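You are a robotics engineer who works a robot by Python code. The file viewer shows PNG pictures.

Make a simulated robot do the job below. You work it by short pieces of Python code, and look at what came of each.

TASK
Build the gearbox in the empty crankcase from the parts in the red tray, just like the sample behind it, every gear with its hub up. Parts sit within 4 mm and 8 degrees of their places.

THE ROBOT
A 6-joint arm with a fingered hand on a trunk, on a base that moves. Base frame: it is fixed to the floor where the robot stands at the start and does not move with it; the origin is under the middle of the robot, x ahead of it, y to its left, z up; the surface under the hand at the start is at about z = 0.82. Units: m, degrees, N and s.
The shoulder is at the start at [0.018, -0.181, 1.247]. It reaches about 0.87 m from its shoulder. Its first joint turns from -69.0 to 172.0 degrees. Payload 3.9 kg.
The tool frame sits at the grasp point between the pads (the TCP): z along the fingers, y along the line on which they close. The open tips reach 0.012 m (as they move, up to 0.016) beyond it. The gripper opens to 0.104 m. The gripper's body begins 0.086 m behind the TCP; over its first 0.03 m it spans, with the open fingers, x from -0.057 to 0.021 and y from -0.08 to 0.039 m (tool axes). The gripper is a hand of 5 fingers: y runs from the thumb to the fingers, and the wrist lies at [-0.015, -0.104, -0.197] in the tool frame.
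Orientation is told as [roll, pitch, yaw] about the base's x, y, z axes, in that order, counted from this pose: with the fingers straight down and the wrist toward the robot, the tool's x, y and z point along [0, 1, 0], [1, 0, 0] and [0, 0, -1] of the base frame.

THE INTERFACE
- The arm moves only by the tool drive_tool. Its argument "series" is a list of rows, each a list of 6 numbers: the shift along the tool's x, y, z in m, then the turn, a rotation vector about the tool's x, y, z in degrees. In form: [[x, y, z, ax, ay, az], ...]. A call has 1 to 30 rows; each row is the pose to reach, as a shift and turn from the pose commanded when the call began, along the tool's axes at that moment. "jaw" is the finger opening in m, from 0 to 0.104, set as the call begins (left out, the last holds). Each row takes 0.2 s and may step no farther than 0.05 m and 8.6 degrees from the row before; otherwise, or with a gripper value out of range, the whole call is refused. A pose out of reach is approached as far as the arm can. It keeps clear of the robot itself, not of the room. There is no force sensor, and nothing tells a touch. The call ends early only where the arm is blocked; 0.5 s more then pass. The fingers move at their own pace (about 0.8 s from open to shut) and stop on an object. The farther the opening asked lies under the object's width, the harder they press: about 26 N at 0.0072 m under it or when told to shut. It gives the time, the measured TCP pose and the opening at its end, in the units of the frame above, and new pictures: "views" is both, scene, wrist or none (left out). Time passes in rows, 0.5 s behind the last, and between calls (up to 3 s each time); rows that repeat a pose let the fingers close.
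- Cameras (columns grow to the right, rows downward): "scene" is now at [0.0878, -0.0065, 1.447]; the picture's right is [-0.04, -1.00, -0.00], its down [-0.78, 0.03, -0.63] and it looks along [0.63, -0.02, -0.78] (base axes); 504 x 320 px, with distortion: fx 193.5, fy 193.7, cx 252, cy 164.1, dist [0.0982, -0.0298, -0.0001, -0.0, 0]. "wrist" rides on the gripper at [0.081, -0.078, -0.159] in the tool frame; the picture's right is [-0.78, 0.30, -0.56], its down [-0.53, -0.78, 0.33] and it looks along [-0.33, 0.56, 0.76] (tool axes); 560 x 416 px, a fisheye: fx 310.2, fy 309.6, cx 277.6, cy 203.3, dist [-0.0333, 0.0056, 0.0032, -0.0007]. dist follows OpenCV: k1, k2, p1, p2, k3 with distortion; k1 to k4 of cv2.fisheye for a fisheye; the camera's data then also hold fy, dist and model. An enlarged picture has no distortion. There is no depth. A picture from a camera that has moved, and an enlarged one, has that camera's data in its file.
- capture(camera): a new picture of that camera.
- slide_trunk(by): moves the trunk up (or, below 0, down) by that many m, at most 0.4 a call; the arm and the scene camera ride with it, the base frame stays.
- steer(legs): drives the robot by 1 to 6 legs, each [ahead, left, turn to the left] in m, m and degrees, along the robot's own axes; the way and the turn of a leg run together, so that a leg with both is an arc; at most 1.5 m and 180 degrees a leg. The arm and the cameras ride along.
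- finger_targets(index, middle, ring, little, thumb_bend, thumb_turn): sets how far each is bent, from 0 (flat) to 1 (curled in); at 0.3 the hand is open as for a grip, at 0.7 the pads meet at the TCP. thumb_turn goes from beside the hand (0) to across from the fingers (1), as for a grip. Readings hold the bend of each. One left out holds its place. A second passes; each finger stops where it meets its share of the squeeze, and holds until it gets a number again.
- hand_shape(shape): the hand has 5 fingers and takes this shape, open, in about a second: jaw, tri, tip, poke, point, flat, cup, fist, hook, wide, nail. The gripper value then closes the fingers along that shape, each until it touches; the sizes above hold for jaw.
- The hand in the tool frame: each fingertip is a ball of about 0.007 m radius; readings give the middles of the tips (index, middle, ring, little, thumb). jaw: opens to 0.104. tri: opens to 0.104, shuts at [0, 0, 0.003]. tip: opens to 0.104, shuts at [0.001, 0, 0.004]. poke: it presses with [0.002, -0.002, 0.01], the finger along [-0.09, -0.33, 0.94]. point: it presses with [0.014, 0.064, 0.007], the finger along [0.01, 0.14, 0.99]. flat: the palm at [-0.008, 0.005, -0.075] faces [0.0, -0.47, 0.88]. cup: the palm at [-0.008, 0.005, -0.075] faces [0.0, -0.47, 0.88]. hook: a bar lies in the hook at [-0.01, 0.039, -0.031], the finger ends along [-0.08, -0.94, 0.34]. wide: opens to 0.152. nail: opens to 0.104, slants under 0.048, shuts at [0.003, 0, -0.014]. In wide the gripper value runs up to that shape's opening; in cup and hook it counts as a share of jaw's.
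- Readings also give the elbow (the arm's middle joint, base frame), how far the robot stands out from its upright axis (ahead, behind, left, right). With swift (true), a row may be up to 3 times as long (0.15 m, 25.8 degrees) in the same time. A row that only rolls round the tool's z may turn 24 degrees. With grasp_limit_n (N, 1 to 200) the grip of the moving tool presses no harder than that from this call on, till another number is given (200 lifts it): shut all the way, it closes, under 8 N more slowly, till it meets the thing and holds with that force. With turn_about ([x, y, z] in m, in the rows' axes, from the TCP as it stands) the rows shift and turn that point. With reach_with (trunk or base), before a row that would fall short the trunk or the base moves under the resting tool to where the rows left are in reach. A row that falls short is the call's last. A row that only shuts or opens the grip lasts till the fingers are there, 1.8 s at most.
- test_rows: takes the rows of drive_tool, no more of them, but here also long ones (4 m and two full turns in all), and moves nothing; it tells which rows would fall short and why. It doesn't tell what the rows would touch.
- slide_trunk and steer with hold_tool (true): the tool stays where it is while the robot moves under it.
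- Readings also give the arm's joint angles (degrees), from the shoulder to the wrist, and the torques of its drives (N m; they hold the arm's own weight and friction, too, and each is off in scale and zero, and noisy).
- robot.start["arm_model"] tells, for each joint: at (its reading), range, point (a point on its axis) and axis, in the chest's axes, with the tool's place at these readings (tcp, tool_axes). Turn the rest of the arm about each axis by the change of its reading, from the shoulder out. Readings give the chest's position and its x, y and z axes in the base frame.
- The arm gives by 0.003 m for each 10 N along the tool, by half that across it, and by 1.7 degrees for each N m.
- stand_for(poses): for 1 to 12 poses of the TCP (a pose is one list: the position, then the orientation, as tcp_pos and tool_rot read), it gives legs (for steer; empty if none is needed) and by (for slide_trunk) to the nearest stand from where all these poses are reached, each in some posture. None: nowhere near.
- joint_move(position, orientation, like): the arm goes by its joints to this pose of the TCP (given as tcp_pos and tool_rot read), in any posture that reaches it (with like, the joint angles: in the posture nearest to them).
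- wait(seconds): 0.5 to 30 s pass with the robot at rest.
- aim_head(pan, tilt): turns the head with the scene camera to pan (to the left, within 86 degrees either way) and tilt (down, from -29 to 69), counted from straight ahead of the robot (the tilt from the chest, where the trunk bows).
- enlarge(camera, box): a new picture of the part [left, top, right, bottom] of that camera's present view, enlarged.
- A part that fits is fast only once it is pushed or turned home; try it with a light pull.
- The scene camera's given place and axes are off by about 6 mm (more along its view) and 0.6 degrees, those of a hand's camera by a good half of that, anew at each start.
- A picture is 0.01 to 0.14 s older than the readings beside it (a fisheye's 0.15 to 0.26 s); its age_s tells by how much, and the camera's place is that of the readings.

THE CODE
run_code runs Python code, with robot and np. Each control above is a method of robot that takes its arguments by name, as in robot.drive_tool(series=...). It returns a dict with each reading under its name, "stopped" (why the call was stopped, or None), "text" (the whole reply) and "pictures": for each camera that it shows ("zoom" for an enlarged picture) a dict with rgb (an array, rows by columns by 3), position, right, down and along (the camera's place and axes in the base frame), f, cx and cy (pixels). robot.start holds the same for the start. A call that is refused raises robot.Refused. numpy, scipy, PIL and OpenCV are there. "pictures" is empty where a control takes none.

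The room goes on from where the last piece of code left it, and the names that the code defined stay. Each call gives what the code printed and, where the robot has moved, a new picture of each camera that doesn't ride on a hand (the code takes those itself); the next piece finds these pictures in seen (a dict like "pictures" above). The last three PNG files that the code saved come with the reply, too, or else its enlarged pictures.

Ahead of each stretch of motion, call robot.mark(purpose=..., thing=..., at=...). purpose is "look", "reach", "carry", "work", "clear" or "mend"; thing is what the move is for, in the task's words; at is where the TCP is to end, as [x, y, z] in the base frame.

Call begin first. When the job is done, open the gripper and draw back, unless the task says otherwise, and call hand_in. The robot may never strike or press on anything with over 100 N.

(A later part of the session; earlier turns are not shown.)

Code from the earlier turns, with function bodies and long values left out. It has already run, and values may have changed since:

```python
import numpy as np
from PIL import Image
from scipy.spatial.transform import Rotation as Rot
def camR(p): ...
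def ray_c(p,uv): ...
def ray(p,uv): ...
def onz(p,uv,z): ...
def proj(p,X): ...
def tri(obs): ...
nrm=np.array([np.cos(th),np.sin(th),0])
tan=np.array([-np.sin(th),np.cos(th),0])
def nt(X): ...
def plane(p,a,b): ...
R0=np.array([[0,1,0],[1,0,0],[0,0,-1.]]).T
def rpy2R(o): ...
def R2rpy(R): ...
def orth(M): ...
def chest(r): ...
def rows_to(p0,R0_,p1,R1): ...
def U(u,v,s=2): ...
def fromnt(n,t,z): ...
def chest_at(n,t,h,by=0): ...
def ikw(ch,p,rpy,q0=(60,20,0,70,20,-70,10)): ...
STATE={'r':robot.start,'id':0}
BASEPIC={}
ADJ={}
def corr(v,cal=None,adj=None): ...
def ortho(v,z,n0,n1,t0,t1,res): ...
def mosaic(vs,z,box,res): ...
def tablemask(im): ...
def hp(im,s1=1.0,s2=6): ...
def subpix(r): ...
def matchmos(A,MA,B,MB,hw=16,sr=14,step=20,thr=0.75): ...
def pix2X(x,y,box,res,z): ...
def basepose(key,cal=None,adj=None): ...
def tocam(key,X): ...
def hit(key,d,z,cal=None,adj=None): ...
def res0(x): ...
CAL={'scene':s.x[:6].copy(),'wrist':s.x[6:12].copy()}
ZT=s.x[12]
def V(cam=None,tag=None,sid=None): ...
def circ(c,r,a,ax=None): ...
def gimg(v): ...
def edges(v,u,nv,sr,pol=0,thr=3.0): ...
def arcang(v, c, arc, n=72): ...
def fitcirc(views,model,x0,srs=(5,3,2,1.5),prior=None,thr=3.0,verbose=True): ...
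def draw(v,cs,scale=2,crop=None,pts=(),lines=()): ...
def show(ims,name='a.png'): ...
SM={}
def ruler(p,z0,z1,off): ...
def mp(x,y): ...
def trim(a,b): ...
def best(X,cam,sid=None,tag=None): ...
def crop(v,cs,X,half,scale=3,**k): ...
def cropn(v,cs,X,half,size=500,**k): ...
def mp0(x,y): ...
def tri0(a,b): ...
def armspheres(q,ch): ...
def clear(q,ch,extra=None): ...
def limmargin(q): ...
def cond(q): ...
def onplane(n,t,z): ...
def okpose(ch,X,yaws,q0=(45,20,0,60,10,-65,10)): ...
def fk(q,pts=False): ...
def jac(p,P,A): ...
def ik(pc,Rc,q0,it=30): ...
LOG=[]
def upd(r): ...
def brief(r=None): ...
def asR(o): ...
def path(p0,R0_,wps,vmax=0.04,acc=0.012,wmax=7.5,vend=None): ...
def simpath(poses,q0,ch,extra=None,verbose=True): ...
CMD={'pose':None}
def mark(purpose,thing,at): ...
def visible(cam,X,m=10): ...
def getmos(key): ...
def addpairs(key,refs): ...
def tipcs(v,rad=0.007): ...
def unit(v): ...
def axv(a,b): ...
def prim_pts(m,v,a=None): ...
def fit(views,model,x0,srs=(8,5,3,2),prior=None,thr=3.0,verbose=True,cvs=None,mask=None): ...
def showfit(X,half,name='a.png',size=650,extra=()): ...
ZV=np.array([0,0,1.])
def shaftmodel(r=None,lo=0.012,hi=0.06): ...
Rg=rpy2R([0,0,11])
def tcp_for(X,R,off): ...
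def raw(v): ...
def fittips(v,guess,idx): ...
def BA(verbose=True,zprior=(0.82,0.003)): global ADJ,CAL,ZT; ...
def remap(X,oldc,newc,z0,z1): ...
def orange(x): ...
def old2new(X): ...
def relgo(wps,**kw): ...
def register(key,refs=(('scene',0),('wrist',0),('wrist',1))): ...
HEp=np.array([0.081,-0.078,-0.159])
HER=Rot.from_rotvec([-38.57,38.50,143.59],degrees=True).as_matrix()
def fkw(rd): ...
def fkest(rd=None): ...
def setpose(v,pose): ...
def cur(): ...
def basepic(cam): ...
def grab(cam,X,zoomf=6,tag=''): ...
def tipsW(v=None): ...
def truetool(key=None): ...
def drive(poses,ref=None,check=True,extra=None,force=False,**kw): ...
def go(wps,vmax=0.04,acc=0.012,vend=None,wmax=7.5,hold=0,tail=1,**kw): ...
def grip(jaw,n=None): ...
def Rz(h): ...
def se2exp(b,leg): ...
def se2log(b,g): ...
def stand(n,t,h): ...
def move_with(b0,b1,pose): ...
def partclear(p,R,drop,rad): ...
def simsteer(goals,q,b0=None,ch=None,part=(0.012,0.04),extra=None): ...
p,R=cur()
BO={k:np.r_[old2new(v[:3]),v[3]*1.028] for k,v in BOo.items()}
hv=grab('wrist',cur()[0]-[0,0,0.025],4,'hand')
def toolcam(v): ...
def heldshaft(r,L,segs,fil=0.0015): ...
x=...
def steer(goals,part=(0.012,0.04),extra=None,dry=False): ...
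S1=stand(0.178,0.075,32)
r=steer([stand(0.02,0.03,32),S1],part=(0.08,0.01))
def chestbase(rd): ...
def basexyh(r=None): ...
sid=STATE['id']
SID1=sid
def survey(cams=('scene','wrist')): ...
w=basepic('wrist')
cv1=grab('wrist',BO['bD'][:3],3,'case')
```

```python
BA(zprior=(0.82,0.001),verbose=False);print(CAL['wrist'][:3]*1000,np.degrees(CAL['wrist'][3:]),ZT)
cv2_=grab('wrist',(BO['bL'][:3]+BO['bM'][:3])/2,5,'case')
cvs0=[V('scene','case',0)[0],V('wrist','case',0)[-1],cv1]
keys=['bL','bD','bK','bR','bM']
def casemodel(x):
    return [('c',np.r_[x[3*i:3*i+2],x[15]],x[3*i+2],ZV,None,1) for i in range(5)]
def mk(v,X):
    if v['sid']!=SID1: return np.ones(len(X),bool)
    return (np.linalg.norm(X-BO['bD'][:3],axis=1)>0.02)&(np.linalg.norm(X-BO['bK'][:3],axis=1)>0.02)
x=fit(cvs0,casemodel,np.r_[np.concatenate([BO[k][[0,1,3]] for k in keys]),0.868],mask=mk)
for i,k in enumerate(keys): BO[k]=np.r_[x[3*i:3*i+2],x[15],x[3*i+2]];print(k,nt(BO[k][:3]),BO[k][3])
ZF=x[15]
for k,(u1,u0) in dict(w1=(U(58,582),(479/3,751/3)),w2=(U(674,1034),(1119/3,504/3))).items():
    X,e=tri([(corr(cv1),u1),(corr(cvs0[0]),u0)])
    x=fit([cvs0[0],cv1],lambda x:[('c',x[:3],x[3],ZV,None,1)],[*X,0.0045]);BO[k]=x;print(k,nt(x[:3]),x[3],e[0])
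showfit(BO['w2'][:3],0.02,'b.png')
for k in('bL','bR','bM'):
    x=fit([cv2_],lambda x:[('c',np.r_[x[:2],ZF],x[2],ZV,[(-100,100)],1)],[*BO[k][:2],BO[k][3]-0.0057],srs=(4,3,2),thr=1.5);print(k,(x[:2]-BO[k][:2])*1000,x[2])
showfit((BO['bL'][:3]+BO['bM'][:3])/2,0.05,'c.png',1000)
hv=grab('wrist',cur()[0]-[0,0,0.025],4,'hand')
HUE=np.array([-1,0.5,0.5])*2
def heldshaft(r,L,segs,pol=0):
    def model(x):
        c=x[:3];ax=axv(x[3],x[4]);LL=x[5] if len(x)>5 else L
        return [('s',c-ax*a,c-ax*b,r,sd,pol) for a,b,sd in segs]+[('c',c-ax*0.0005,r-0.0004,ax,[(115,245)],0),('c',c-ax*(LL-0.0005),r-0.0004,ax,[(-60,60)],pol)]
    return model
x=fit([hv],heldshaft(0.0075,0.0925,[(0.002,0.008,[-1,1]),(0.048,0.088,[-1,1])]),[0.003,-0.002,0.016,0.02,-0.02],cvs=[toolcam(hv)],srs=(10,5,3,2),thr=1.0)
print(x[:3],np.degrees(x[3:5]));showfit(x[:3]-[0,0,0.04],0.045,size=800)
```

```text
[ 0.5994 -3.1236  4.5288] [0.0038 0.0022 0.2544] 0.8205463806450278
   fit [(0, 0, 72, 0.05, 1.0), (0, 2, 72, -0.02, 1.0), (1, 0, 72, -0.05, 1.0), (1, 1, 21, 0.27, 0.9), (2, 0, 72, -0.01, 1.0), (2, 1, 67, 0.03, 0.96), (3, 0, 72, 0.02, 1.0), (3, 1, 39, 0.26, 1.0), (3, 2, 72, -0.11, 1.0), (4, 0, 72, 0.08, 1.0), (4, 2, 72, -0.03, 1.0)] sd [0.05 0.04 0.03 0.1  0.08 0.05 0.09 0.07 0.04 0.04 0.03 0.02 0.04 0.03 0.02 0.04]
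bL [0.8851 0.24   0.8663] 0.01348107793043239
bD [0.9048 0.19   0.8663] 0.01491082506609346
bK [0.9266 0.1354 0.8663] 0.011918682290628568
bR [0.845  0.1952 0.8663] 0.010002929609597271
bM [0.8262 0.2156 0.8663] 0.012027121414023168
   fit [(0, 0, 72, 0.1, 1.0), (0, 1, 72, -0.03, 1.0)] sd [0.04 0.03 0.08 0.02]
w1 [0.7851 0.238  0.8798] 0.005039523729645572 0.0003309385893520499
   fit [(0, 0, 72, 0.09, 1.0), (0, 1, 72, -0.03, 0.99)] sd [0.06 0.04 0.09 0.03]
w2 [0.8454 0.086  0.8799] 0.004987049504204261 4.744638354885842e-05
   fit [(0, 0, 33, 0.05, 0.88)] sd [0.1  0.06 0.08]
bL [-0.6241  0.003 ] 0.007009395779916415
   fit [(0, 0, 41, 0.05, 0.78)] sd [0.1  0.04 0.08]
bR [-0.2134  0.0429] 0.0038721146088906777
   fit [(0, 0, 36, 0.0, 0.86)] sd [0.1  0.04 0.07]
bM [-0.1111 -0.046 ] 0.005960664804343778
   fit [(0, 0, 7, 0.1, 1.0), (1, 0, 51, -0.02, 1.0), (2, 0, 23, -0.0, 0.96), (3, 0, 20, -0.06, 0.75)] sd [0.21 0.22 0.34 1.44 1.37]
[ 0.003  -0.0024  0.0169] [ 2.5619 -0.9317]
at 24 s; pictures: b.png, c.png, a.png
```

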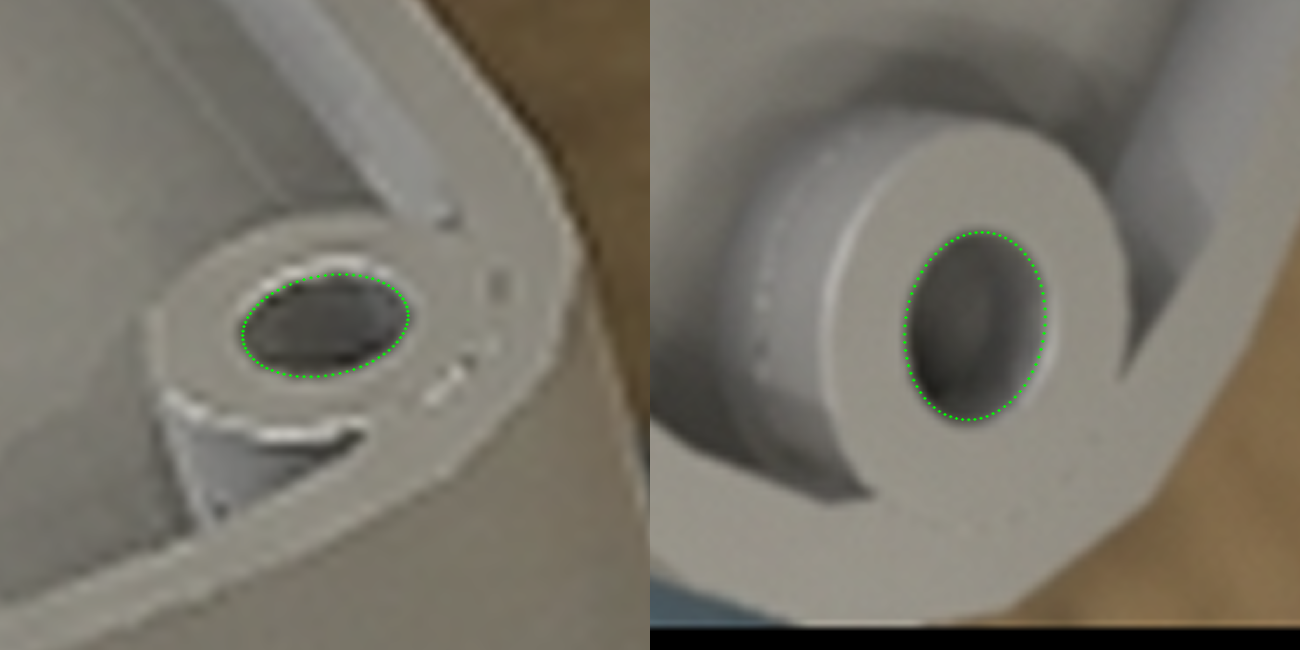

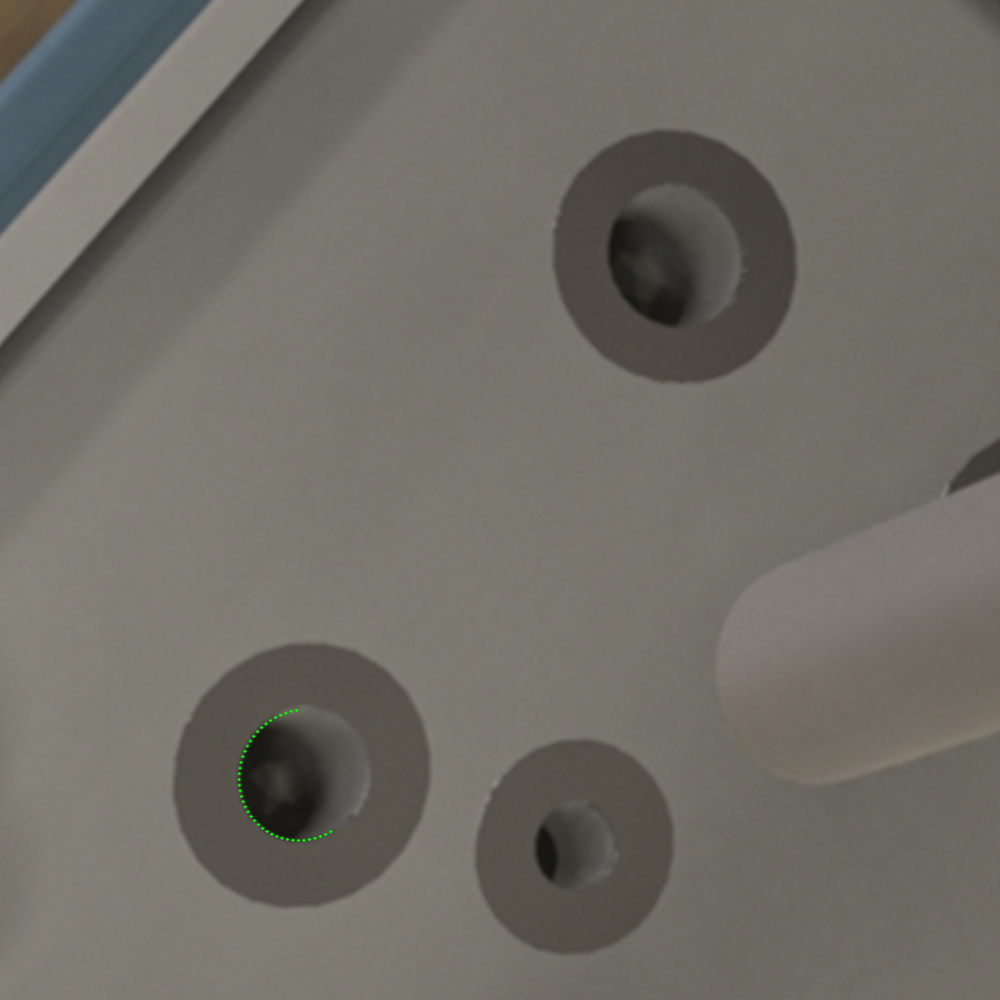

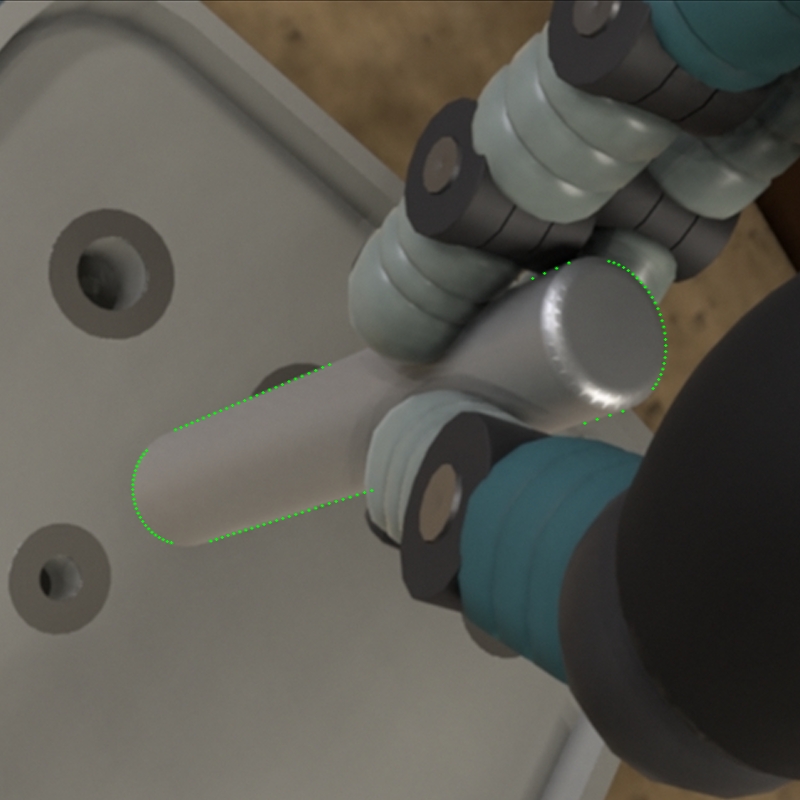

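```python
def rebase():
    p_,R_=truetool();print('   rebase',((p_-cur()[0])*1000).round(2),Rot.from_matrix(R_@cur()[1].T).as_rotvec(degrees=True).round(2));CMD['pose']=(p_,R_)
def align(a):
    a=unit(a);k=np.cross(a,ZV);s_=np.linalg.norm(k)
    return np.eye(3) if s_<1e-9 else Rot.from_rotvec(k/s_*np.arcsin(s_)).as_matrix()
def placepose(B,a,X,yaw):
    Ru=Rz(yaw)@align(a);return np.array(X)-Ru@np.array(B),Ru@R0
def held2w(B,a,pose=None):
    p_,R_=pose or cur();Ru=R_@R0.T;return p_+Ru@np.array(B),Ru@np.array(a)
rebase()
YC=32.7
ax=axv(x[3],x[4]);B=x[:3]-ax*0.0925;HS=x.copy()
p1,R1=placepose(B,ax,BO['bL'][:3]+[0,0,0.008],YC);print(nt(p1),R2rpy(R1))
r=go([(p1+[0,0,0.04],R1,0.03),(p1,R1)],acc=0.008,vend=0.006)
def lookcase(refs=None):
    sid=STATE['id'];survey(('wrist',));register(('wrist',sid),refs or (('scene',0),('wrist',SID1)));rebase()
lookcase()
hv=grab('wrist',cur()[0]-[0,0,0.028],3.6,'hand')
x=fit([hv],heldshaft(0.0075,0.0925,[(0.002,0.008,[-1,1]),(0.048,0.088,[-1,1])]),HS,cvs=[toolcam(hv)],srs=(10,5,3,2),thr=1.0)
print(x[:3],np.degrees(x[3:5]));showfit(x[:3]-[0,0,0.04],0.045,size=800)
ax=axv(x[3],x[4]);B=x[:3]-ax*0.0925;Bw,aw=held2w(B,ax);print('bottom-bore',(Bw-BO['bL'][:3])*1000,'tilt',np.degrees(aw[:2]))
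zv=grab('wrist',BO['bL'][:3],6,'case');show([draw(zv,[(BO['bL'][:3],BO['bL'][3]),(BO['bL'][:3],0.0075),(Bw,0.0075)],1.5)],'b.png')
```

```text
rebase [ 0.83  0.75 -0.15] [-0.03  0.04  0.  ]
[0.8823 0.2412 0.9497] [-0.9316 -2.5599 32.7208]
rows 9 err 0.0 clear (0.097, 'elbow', 'stack', 0) lim 9.5 step 7.7 cond 0.084 qend [ 57. -13.   0.  50. -14. -66.   9.]
t 25.9 nt [0.8844 0.2396 0.9509] rot [-0.9, -2.4, 32.6] w 0.0042 q [56.6, -13.2, 0.0, 50.4, -14.5, -66.8, 8.6] stop None
   read-cmd [ 2.4 -1.1  1.2] fk-cmd [ 2.  -1.1  1.6] [-0.11  0.05 -0.17] tq [27.03, -2.47, -0.4, 5.2, -1.32, 0.96, -0.09]
('wrist', 9) ('scene', 0) 168 [2.7839 1.5901]
('wrist', 9) ('wrist', 8) 254 [3.2086 0.8082]
('wrist', 9) [ 2.6   1.74 -2.17] [-0.151 -0.025  0.024] med 0.059
   rebase [-0.72 -3.25  2.31] [-0.07  0.1  -0.1 ]
   fit [(0, 0, 5, 0.05, 0.6), (1, 0, 52, -0.0, 1.0), (2, 0, 25, 0.01, 0.76), (3, 0, 25, -0.06, 1.0)] sd [0.26 0.26 0.41 1.72 1.57]
[ 0.003  -0.0022  0.0172] [ 2.7893 -0.824 ]
bottom-bore [-1.155  -3.5967 10.5878] tilt [0.2317 0.2849]
at 26 s; pictures: scene, a.png, b.png
```

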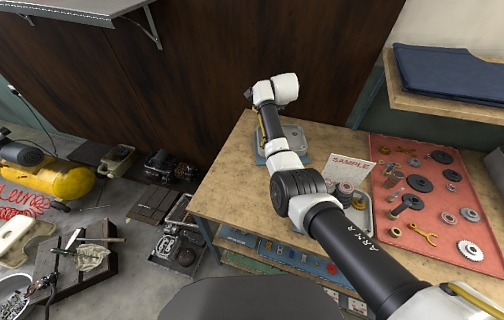

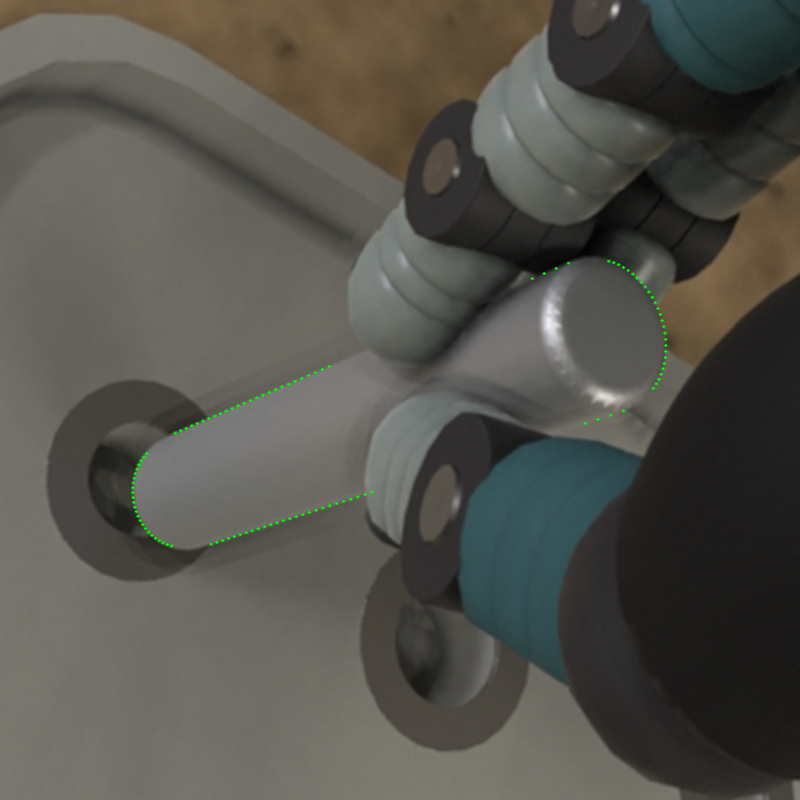

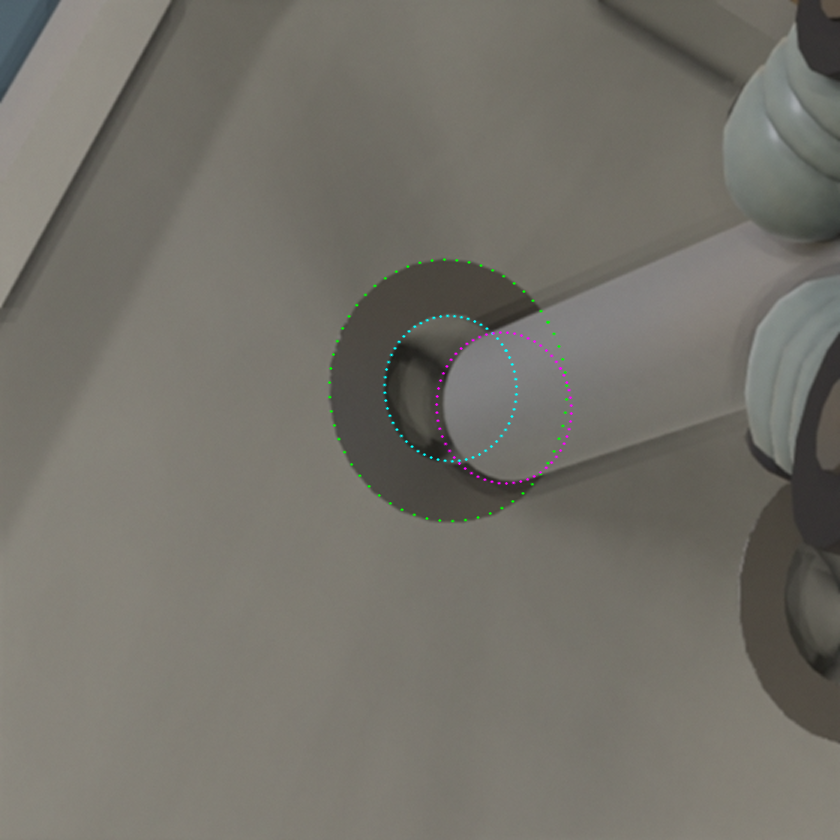

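```python
HS=x.copy()
p1,R1=placepose(B,ax,BO['bL'][:3]+[0,0,0.003],YC)
r=go([(p1,R1)],acc=0.005)
def regrings(keys,zv,extra=()):
    """refine the wrist camera's shift on known circles"""
    key=('wrist',STATE['id']);prims=[('c',BO[k][:3],BO[k][3],ZV,arc,1) for k,arc in keys]+list(extra)
    def model(x): return [(m[0],m[1]-x[:3],*m[2:]) if m[0]=='c' else (m[0],m[1]-x[:3],m[2]-x[:3],*m[3:]) for m in prims]
    x=fit(zv,model,np.zeros(3),srs=(14,8,4,2),prior=lambda x:x/0.003)
    a=ADJ.get(key,np.zeros(6)).copy();a[:3]+=BASEPIC[key]['base'][1].T@x;ADJ[key]=a;print('   rings',(x*1000).round(2))
lookcase()
hv=grab('wrist',cur()[0]-[0,0,0.028],3.6,'hand')
x=fit([hv],heldshaft(0.0075,0.0925,[(0.002,0.008,[-1,1]),(0.048,0.088,[-1,1])]),HS,cvs=[toolcam(hv)],srs=(5,3,2),thr=1.0)
print(x[:3],np.degrees(x[3:5]))
ax=axv(x[3],x[4]);B=x[:3]-ax*0.0925;Bw,aw=held2w(B,ax);print('bottom-bore',(Bw-BO['bL'][:3])*1000,'tilt',np.degrees(aw[:2]))
zv=grab('wrist',BO['bL'][:3],6,'case');show([draw(zv,[(BO['bL'][:3],BO['bL'][3]),(BO['bL'][:3],0.0075),(Bw,0.0075)],1.5)],'b.png')
```

```text
rows 3 err 0.0 clear (0.096, 'elbow', 'stack', 0) lim 9.9 step 0.9 cond 0.084 qend [ 56. -13.   0.  50. -14. -65.   9.]
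t 26.7 nt [0.8846 0.2423 0.9431] rot [-0.8, -2.9, 32.6] w 0.0039 q [56.3, -13.4, 0.0, 49.1, -14.9, -64.8, 9.1] stop None
   read-cmd [ 1.9  1.6 -1.3] fk-cmd [ 1.8  2.8 -1.3] [-0.02 -0.19 -0.09] tq [25.89, -1.89, -0.52, 5.6, -1.27, 0.89, -0.13]
('wrist', 10) ('scene', 0) 70 [-0.7794 -0.4726]
('wrist', 10) ('wrist', 8) 153 [-0.9545 -0.3785]
('wrist', 10) [-1.49 -0.18  0.54] [0.084 0.165 0.15 ] med 0.06
   rebase [-0.1   0.94 -0.89] [ 0.1  -0.18 -0.12]
   fit [(0, 0, 6, 0.07, 1.0), (1, 0, 52, -0.02, 1.0), (2, 0, 26, 0.0, 0.88), (3, 0, 25, -0.01, 1.0)] sd [0.23 0.25 0.38 1.55 1.52]
[ 0.003  -0.0019  0.0172] [ 2.7968 -0.8244]
bottom-bore [-0.121   1.342   2.0682] tilt [-0.174  -0.0954]
at 27 s; pictures: scene, b.png
```

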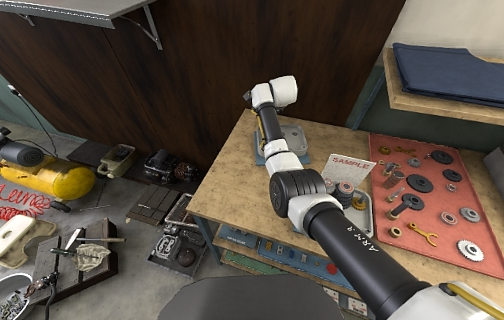

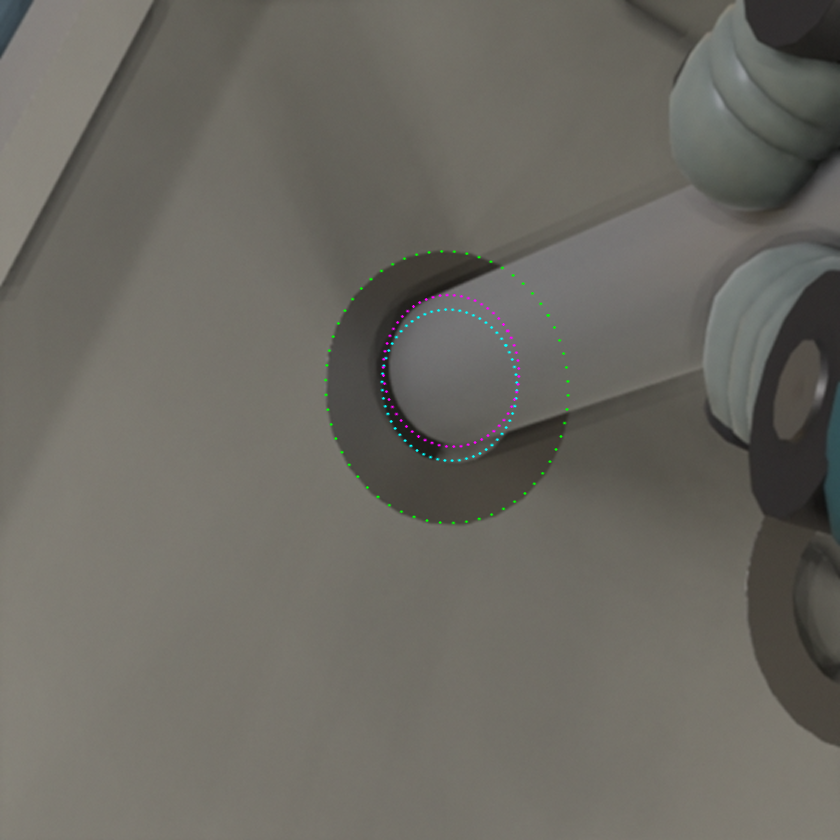

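```python
r=upd(robot.wait(seconds=0.8));brief();print((fkest()[0]-cur()[0])*1000,r['joint torques'])
lookcase()
hv=grab('wrist',cur()[0]-[0,0,0.028],3.6,'hand')
x=fit([hv],heldshaft(0.0075,0.0925,[(0.002,0.008,[-1,1]),(0.048,0.088,[-1,1])]),HS,cvs=[toolcam(hv)],srs=(5,3,2),thr=1.0)
print(x[:3],np.degrees(x[3:5]))
ax=axv(x[3],x[4]);B=x[:3]-ax*0.0925;Bw,aw=held2w(B,ax);print('bottom-bore',(Bw-BO['bL'][:3])*1000,'tilt',np.degrees(aw[:2]))
show([draw(hv,[],1)],'b.png')
```

```text
t 27.5 nt [0.8847 0.2421 0.9429] rot [-0.8, -2.9, 32.6] w 0.004 q [56.3, -13.4, 0.0, 49.1, -14.9, -64.8, 9.1] stop None
[ 1.8839  1.8428 -0.4175] [26.39, -2.03, -0.56, 5.45, -1.31, 0.87, -0.1]
('wrist', 11) ('scene', 0) 66 [0.6522 0.0977]
('wrist', 11) ('wrist', 8) 148 [0.5637 0.1114]
('wrist', 11) [-0.06  0.56  0.27] [ 0.012  0.045 -0.004] med 0.049
   rebase [ 0.07 -0.48 -0.34] [-0.01 -0.05 -0.01]
   fit [(0, 0, 5, 0.07, 1.0), (1, 0, 52, -0.01, 0.96), (2, 0, 26, 0.03, 0.88), (3, 0, 24, -0.0, 0.96)] sd [0.25 0.25 0.4  1.68 1.47]
[ 0.0032 -0.0018  0.0171] [3.419 0.353]
bottom-bore [ 0.3353 -1.1212  1.6366] tilt [-0.3292  1.2397]
at 28 s; pictures: scene, b.png
```

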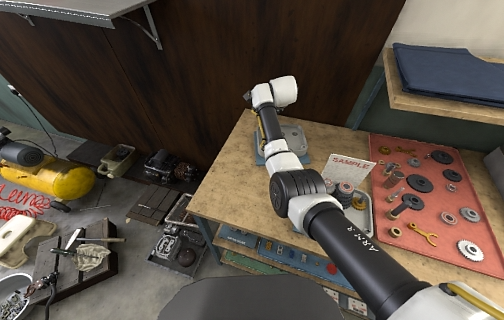

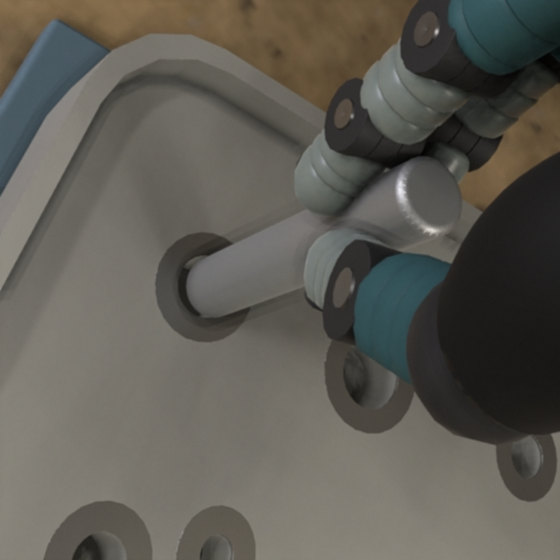

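```python
for l in LOG[-6:]: print(l['t'],l['grip_width'],np.array(l['fingertips'])[[0,1,4]].tolist(),l['bend'])
HS=x.copy();p,R=cur()
d=BO['bL'][:3]-Bw
p1=p+[d[0]*0.8,d[1]*0.8,-0.001];p2=p+[d[0]*0.8,d[1]*0.8,-0.008]
r=drive([(p1,R),(p1*0.5+p2*0.5,R),(p2,R),(p2,R)])
lookcase()
hv=grab('wrist',cur()[0]-[0,0,0.028],3.6,'hand')
def insshaft(r,segs,pol=0):
    def model(x):
        c=x[:3];ax=axv(x[3],x[4])
        return [('s',c-ax*a,c-ax*b,r,sd,pol) for a,b,sd in segs]+[('c',c-ax*0.0005,r-0.0004,ax,[(115,245)],0)]
    return model
x=fit([hv],insshaft(0.0075,[(0.002,0.008,[-1,1]),(0.048,0.08,[-1,1])]),HS,cvs=[toolcam(hv)],srs=(8,5,3,2),thr=1.0)
print(x[:3],np.degrees(x[3:5]));print(np.array(r['fingertips'])[[0,1,4]].tolist())
zv=grab('wrist',BO['bL'][:3],6,'case');show([draw(hv,[],1.5),draw(zv,[(BO['bL'][:3],BO['bL'][3]),(BO['bL'][:3],0.0075)],1.5)],'b.png')
```

```text
17.5 0.0047 [[0.0084, 0.0067, 0.0043], [-0.0078, 0.0097, 0.004], [-0.0001, -0.0113, 0.0029]] [0.7, 0.67, 0.98, 0.99, 0.67, 1.0]
19.9 0.0047 [[0.01, 0.0051, 0.0041], [-0.0089, 0.0108, 0.0041], [0.0016, -0.0114, 0.0036]] [0.7, 0.67, 1.0, 1.0, 0.67, 1.0]
23.9 0.0046 [[0.0079, 0.0045, 0.0047], [-0.0089, 0.0108, 0.0041], [-0.0005, -0.0093, 0.0031]] [0.7, 0.67, 1.0, 1.0, 0.68, 1.0]
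25.9 0.0042 [[0.0079, 0.0045, 0.0047], [-0.0082, 0.0111, 0.0039], [-0.0005, -0.0093, 0.0031]] [0.7, 0.67, 1.0, 1.0, 0.67, 1.0]
26.7 0.0039 [[0.0089, 0.004, 0.005], [-0.0076, 0.0129, 0.0038], [-0.0012, -0.0102, 0.0027]] [0.7, 0.66, 1.0, 1.0, 0.67, 1.0]
27.5 0.004 [[0.0089, 0.004, 0.005], [-0.009, 0.0116, 0.0043], [0.0002, -0.0101, 0.0026]] [0.7, 0.67, 1.0, 1.0, 0.67, 1.0]
rows 4 err 0.0 clear (0.094, 'hand', 'case', 2) lim 9.8 step 0.6 cond 0.082 qend [ 55. -13.   0.  49. -15. -64.   9.]
t 28.4 nt [0.8837 0.245  0.9352] rot [-0.8, -2.9, 32.6] w 0.004 q [56.0, -13.5, 0.0, 48.1, -15.3, -63.6, 9.5] stop None
   read-cmd [0.8 2.7 0. ] fk-cmd [1.3 2.6 0.1] [-0.21  0.   -0.01] tq [26.11, -2.97, -0.66, 5.58, -1.33, 0.96, -0.05]
('wrist', 12) ('scene', 0) 69 [-2.8606 -2.0032]
('wrist', 12) ('wrist', 8) 111 [-2.4412 -2.323 ]
('wrist', 12) [ 0.55 -2.59 -2.77] [ 0.028  0.04  -0.006] med 0.064
   rebase [-0.52  1.89  3.37] [ 0.   -0.05  0.01]
   fit [(0, 0, 7, 0.14, 0.86), (1, 0, 41, 0.0, 0.98), (2, 0, 26, 0.01, 0.88)] sd [0.49 0.51 0.75 9.26 8.29]
[ 0.004  -0.0019  0.0162] [4.5664 1.0165]
[[0.0089, 0.004, 0.005], [-0.009, 0.0116, 0.0043], [0.0002, -0.0101, 0.0026]]
at 28 s; pictures: scene, b.png
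```

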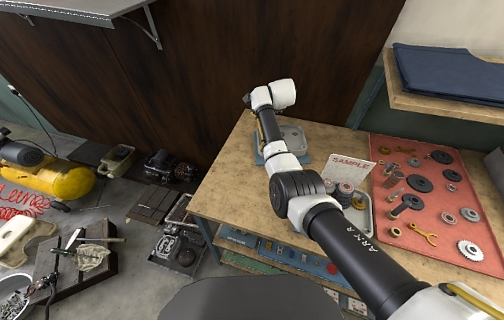

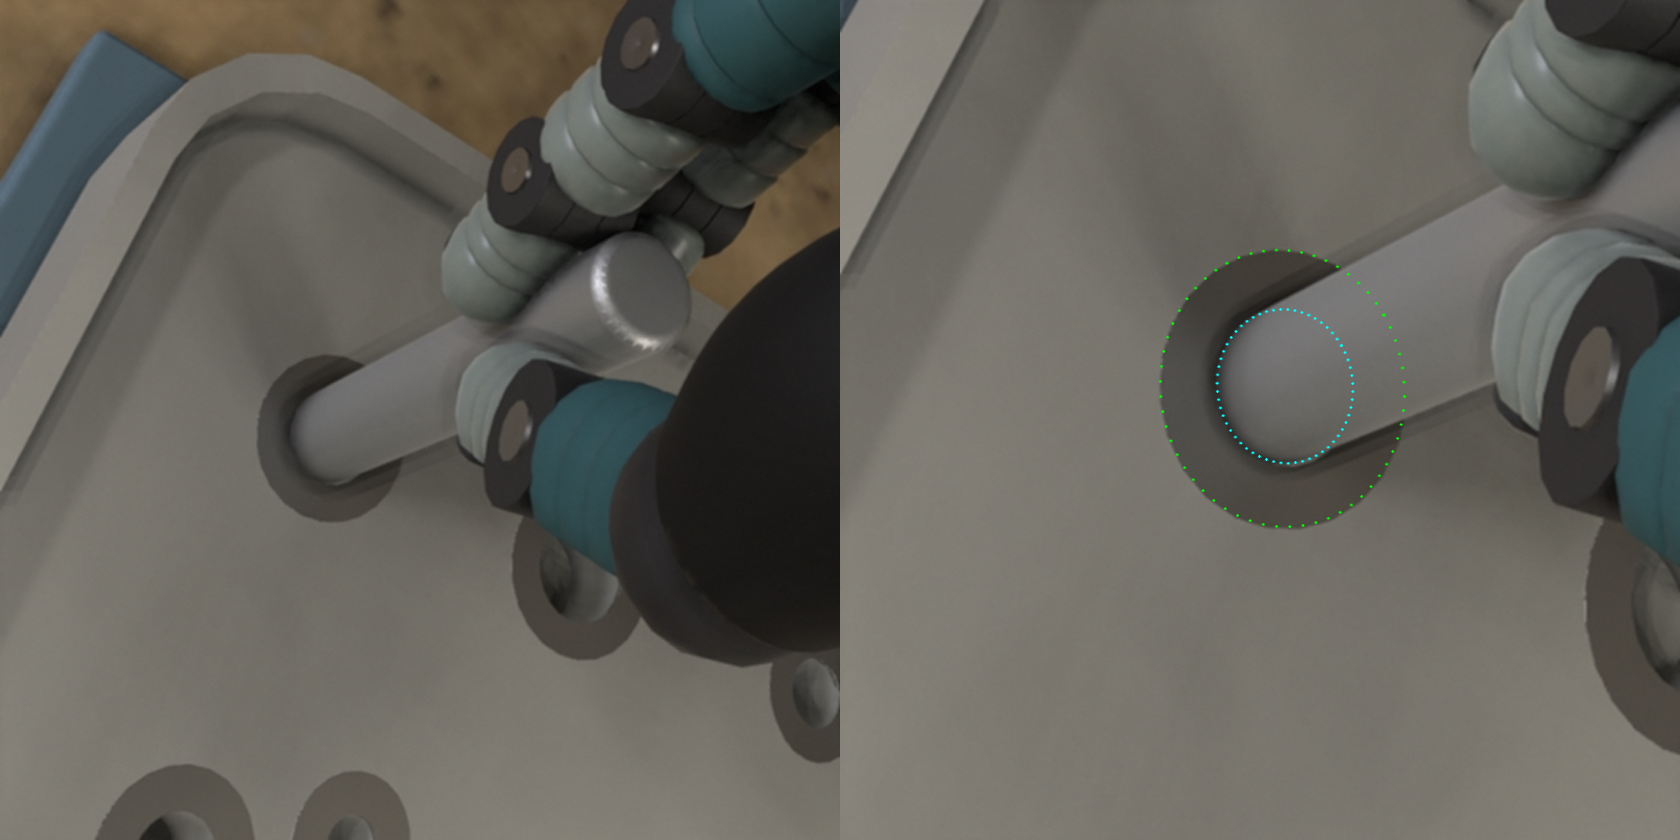

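```python
def settle(s=0.5):
    r=upd(robot.wait(seconds=s));return r
def go(wps,vmax=0.04,acc=0.012,vend=None,wmax=7.5,hold=0,tail=0,**kw):
    ref=cur()
    ps=[ref]*hold+path(*ref,wps,vmax,acc,wmax,vend);ps+=[ps[-1]]*tail
    return drive(ps,**kw)
r=settle();brief();print((fkest()[0]-cur()[0])*1000,r['joint torques'])
lookcase()
hv=grab('wrist',cur()[0]-[0,0,0.028],3.6,'hand')
x=fit([hv],insshaft(0.0075,[(0.002,0.008,[-1,1]),(0.048,0.08,[-1,1])]),HS,cvs=[toolcam(hv)],srs=(8,5,3,2),thr=1.0,prior=lambda x:[(x[2]-0.017)/0.001])
print(x[:3],np.degrees(x[3:5]))
Tw,aw=held2w(x[:3],axv(x[3],x[4]));print('top-bore',(Tw-BO['bL'][:3])*1000,np.degrees(aw[:2]))
zv=grab('wrist',BO['bL'][:3],6,'case');show([draw(hv,[],1.5),draw(zv,[(BO['bL'][:3],BO['bL'][3]),(BO['bL'][:3],0.0075)],1.5)],'b.png')
```

```text
t 28.9 nt [0.8836 0.2452 0.9355] rot [-0.9, -2.9, 32.6] w 0.004 q [56.0, -13.5, 0.0, 48.1, -15.3, -63.6, 9.5] stop None
[ 1.8146  0.7558 -3.2516] [26.29, -2.77, -0.45, 5.57, -1.23, 0.89, -0.08]
('wrist', 13) ('scene', 0) 73 [1.199  2.4298]
('wrist', 13) ('wrist', 8) 146 [0.8064 2.5663]
('wrist', 13) [-1.76  1.55  1.75] [-0.025 -0.001 -0.01 ] med 0.062
   rebase [-0.5  -0.47 -2.88] [-0.02  0.01 -0.01]
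   fit [(0, 0, 5, -0.0, 0.8), (1, 0, 42, 0.0, 0.98), (2, 0, 27, 0.01, 0.85)] sd [0.3  0.3  0.44 6.09 5.47]
[ 0.0033 -0.0014  0.017 ] [3.7143 1.401 ]
top-bore [-1.6332  3.5502 86.5942] [-0.6784  2.3012]
at 29 s; pictures: scene, b.png
```

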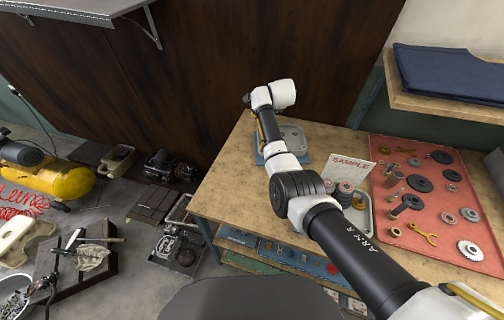

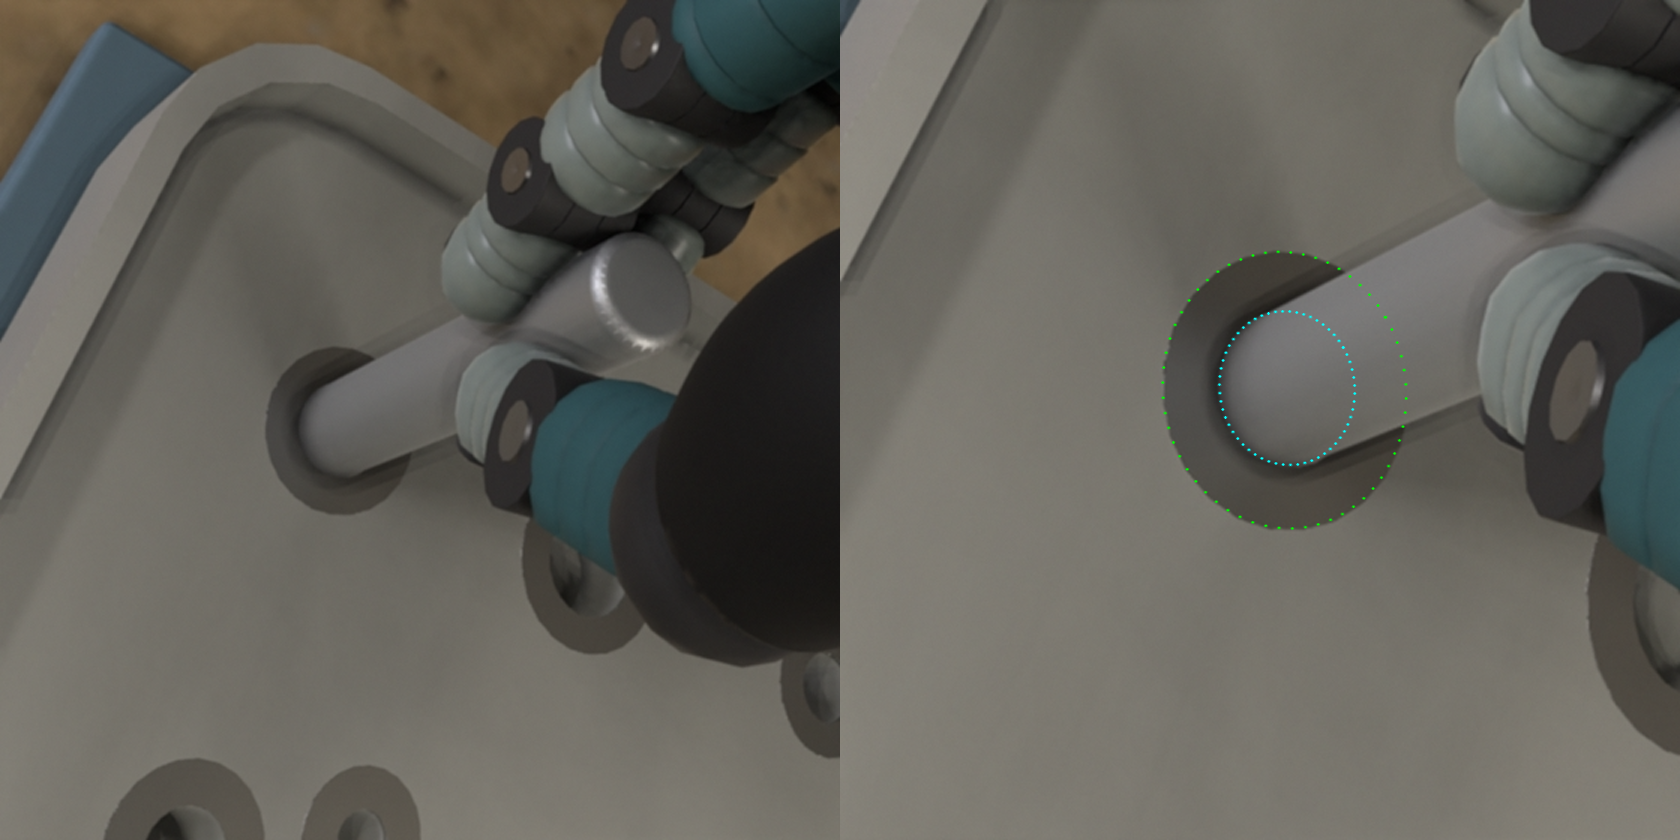

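```python
for k in('L','D','rod','drum'): print(k,(old2new(SM[k])[2]-old2new([*SM['rod'][:2],0.8766])[2])*1000)
mark('work','light gearbox shaft',cur()[0]-[0,0,0.012])
HS=x.copy();p,R=cur();d=BO['bL'][:3]-Tw
p1=p+[d[0]*0.9,d[1]*0.9,-0.003];p2=p+[d[0]*0.9,d[1]*0.9,-0.0135]
r=drive([(p1,R),(p1*0.6+p2*0.4,R),(p1*0.25+p2*0.75,R),(p2,R)]);r=settle();print(r['joint torques'])
def measure_top(rad,segs,HS,bore,zt=0.002):
    sid=STATE['id'];survey(('wrist',));register(('wrist',sid),(('scene',0),('wrist',SID1)))
    pt,Rt=truetool();print('   true-cmd',((pt-cur()[0])*1000).round(2))
    hv=grab('wrist',cur()[0]-[0,0,0.028],3.6,'hand')
    T0,_=held2w(HS[:3],ZV,(pt,Rt))
    def model(x):
        c=x[:3];ax=unit(c-np.r_[x[3:5],ZF])
        return [('s',c-ax*a,c-ax*b,rad,sd,0) for a,b,sd in segs]+[('c',c-ax*0.0005,rad-0.0004,ax,[(115,245)],0)]
    x=fit([hv],model,np.r_[T0,bore[:2]],srs=(12,8,5,3,2),thr=1.0,prior=lambda x:(x[3:5]-bore[:2])/0.0001)
    print('   top-bore',((x[:3]-bore[:3])*1000).round(2),'in hand',((R0@Rt.T@(x[:3]-pt))*1000).round(2));showfit(x[:3]-[0,0,0.035],0.045,size=700)
    return x
x=measure_top(0.0075,[(0.002,0.008,[-1,1]),(0.048,0.07,[-1,1])],HS,BO['bL'])
```

```text
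L 75.59436119407637
D 73.46778943930043
rod 63.200769124634235
drum 57.9939661122586
rows 4 err 0.0 clear (0.081, 'hand', 'case', 3) lim 10.0 step 1.0 cond 0.08 qend [ 55. -13.   0.  48. -15. -62.   9.]
t 30.0 nt [0.8858 0.2413 0.9252] rot [-0.8, -3.1, 32.6] w 0.0042 q [55.6, -13.0, 0.0, 46.9, -15.0, -61.8, 9.6] stop None
   read-cmd [3.2 1.3 3. ] fk-cmd [3.1 1.1 2.9] [-0.02 -0.11 -0.04] tq [23.03, -1.71, -0.54, 4.04, -1.03, 0.47, -0.1]
[22.67, -1.32, -0.39, 4.01, -1.11, 0.39, -0.13]
('wrist', 15) ('scene', 0) 63 [-1.7079 -3.6813]
('wrist', 15) ('wrist', 8) 118 [-1.218  -3.5643]
('wrist', 15) [ 1.99 -1.54 -1.91] [0.15  0.069 0.08 ] med 0.063
   true-cmd [0.85 0.61 3.31]
   fit [(0, 0, 7, -0.01, 1.0), (1, 0, 28, 0.02, 1.0), (2, 0, 25, -0.02, 0.92)] sd [0.55 0.13 0.55 0.05 0.03]
   top-bore [ 1.34  0.33 76.54] in hand [ 3.52 -2.31 17.15]
at 31 s; pictures: scene, a.png
```

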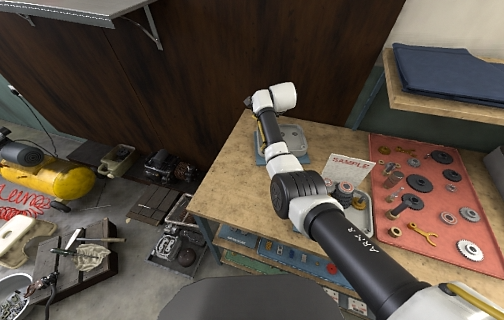

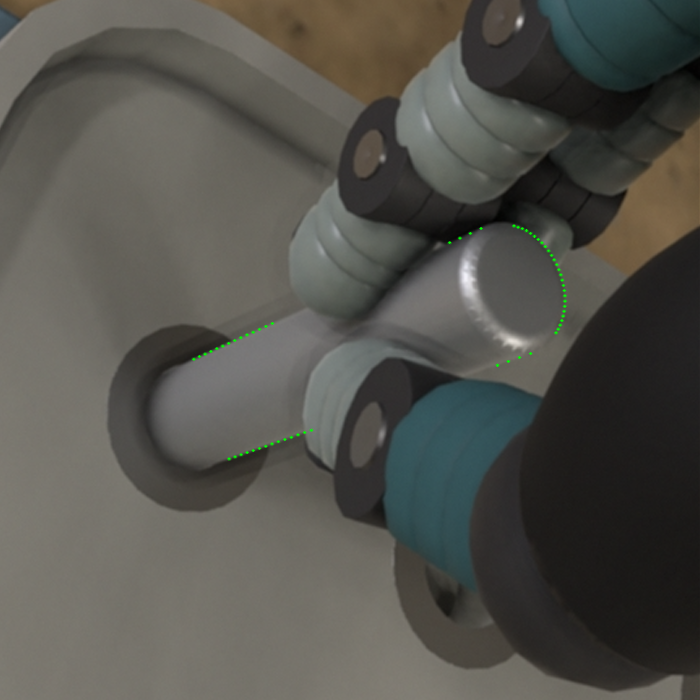

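```python
p,R=cur();pn=p+[0,0,0.0033]
r=drive([(p-[0,0,0.003],R)]);r=settle();print(r['joint torques'])
x1=measure_top(0.0075,[(0.002,0.008,[-1,1]),(0.048,0.07,[-1,1])],HS,BO['bL'])
r=drive([(pn,R),(pn+[0,0,0.0025],R)]);r=settle();print(r['joint torques'])
x2=measure_top(0.0075,[(0.002,0.008,[-1,1]),(0.048,0.07,[-1,1])],HS,BO['bL'])
```

```text
rows 1 err 0.0 clear (0.078, 'hand', 'case', 0) lim 10.1 step 0.8 cond 0.079 qend [ 55. -13.   0.  47. -15. -61.  10.]
t 31.0 nt [0.886  0.2415 0.9248] rot [-0.8, -3.3, 32.5] w 0.0043 q [55.7, -13.0, 0.0, 46.6, -15.0, -61.3, 9.7] stop None
   read-cmd [3.3 1.6 5.6] fk-cmd [4.  2.1 7.9] [ 0.22 -0.36 -0.02] tq [19.84, -1.34, -0.4, 2.74, -0.75, 0.08, -0.16]
[19.72, -1.44, -0.38, 2.67, -0.73, 0.04, -0.15]
('wrist', 17) ('scene', 0) 51 [-3.066  -5.1632]
('wrist', 17) ('wrist', 8) 72 [-2.1062 -5.681 ]
('wrist', 17) [ 3.5  -2.28 -3.95] [0.293 0.133 0.164] med 0.097
   true-cmd [0.99 0.77 6.13]
   fit [(0, 0, 7, 0.03, 1.0), (1, 0, 28, -0.02, 0.96), (2, 0, 27, 0.02, 0.7)] sd [0.59 0.13 0.57 0.05 0.03]
   top-bore [ 1.81  0.47 76.36] in hand [ 3.84 -2.49 17.11]
rows 2 err 0.0 clear (0.084, 'hand', 'case', 0) lim 10.1 step 0.9 cond 0.079 qend [ 55. -13.   0.  48. -15. -62.   9.]
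t 32.6 nt [0.8848 0.2415 0.9283] rot [-0.8, -3.0, 32.6] w 0.0055 q [55.5, -13.1, 0.0, 47.6, -14.9, -62.6, 9.4] stop None
   read-cmd [2.2 1.3 0.3] fk-cmd [ 2.2  1.5 -0.1] [-0.12  0.15  0.02] tq [26.63, -2.34, -0.49, 5.77, -1.57, 0.87, -0.13]
[25.68, -2.56, -0.65, 5.7, -1.22, 0.81, -0.04]
('wrist', 19) ('scene', 0) 65 [ 1.3213 -1.0716]
('wrist', 19) ('wrist', 8) 135 [ 1.3288 -1.0859]
('wrist', 19) [0.9  0.28 0.95] [-0.026  0.074 -0.01 ] med 0.044
   true-cmd [ 1.25 -0.87 -0.15]
   fit [(0, 0, 4, 0.02, 0.5), (1, 0, 28, -0.01, 1.0), (2, 0, 24, 0.05, 0.75)] sd [0.81 0.18 0.79 0.05 0.03]
   top-bore [ 3.11  0.14 79.33] in hand [ 5.34 -2.   17.5 ]
at 33 s; pictures: scene, a.png
```

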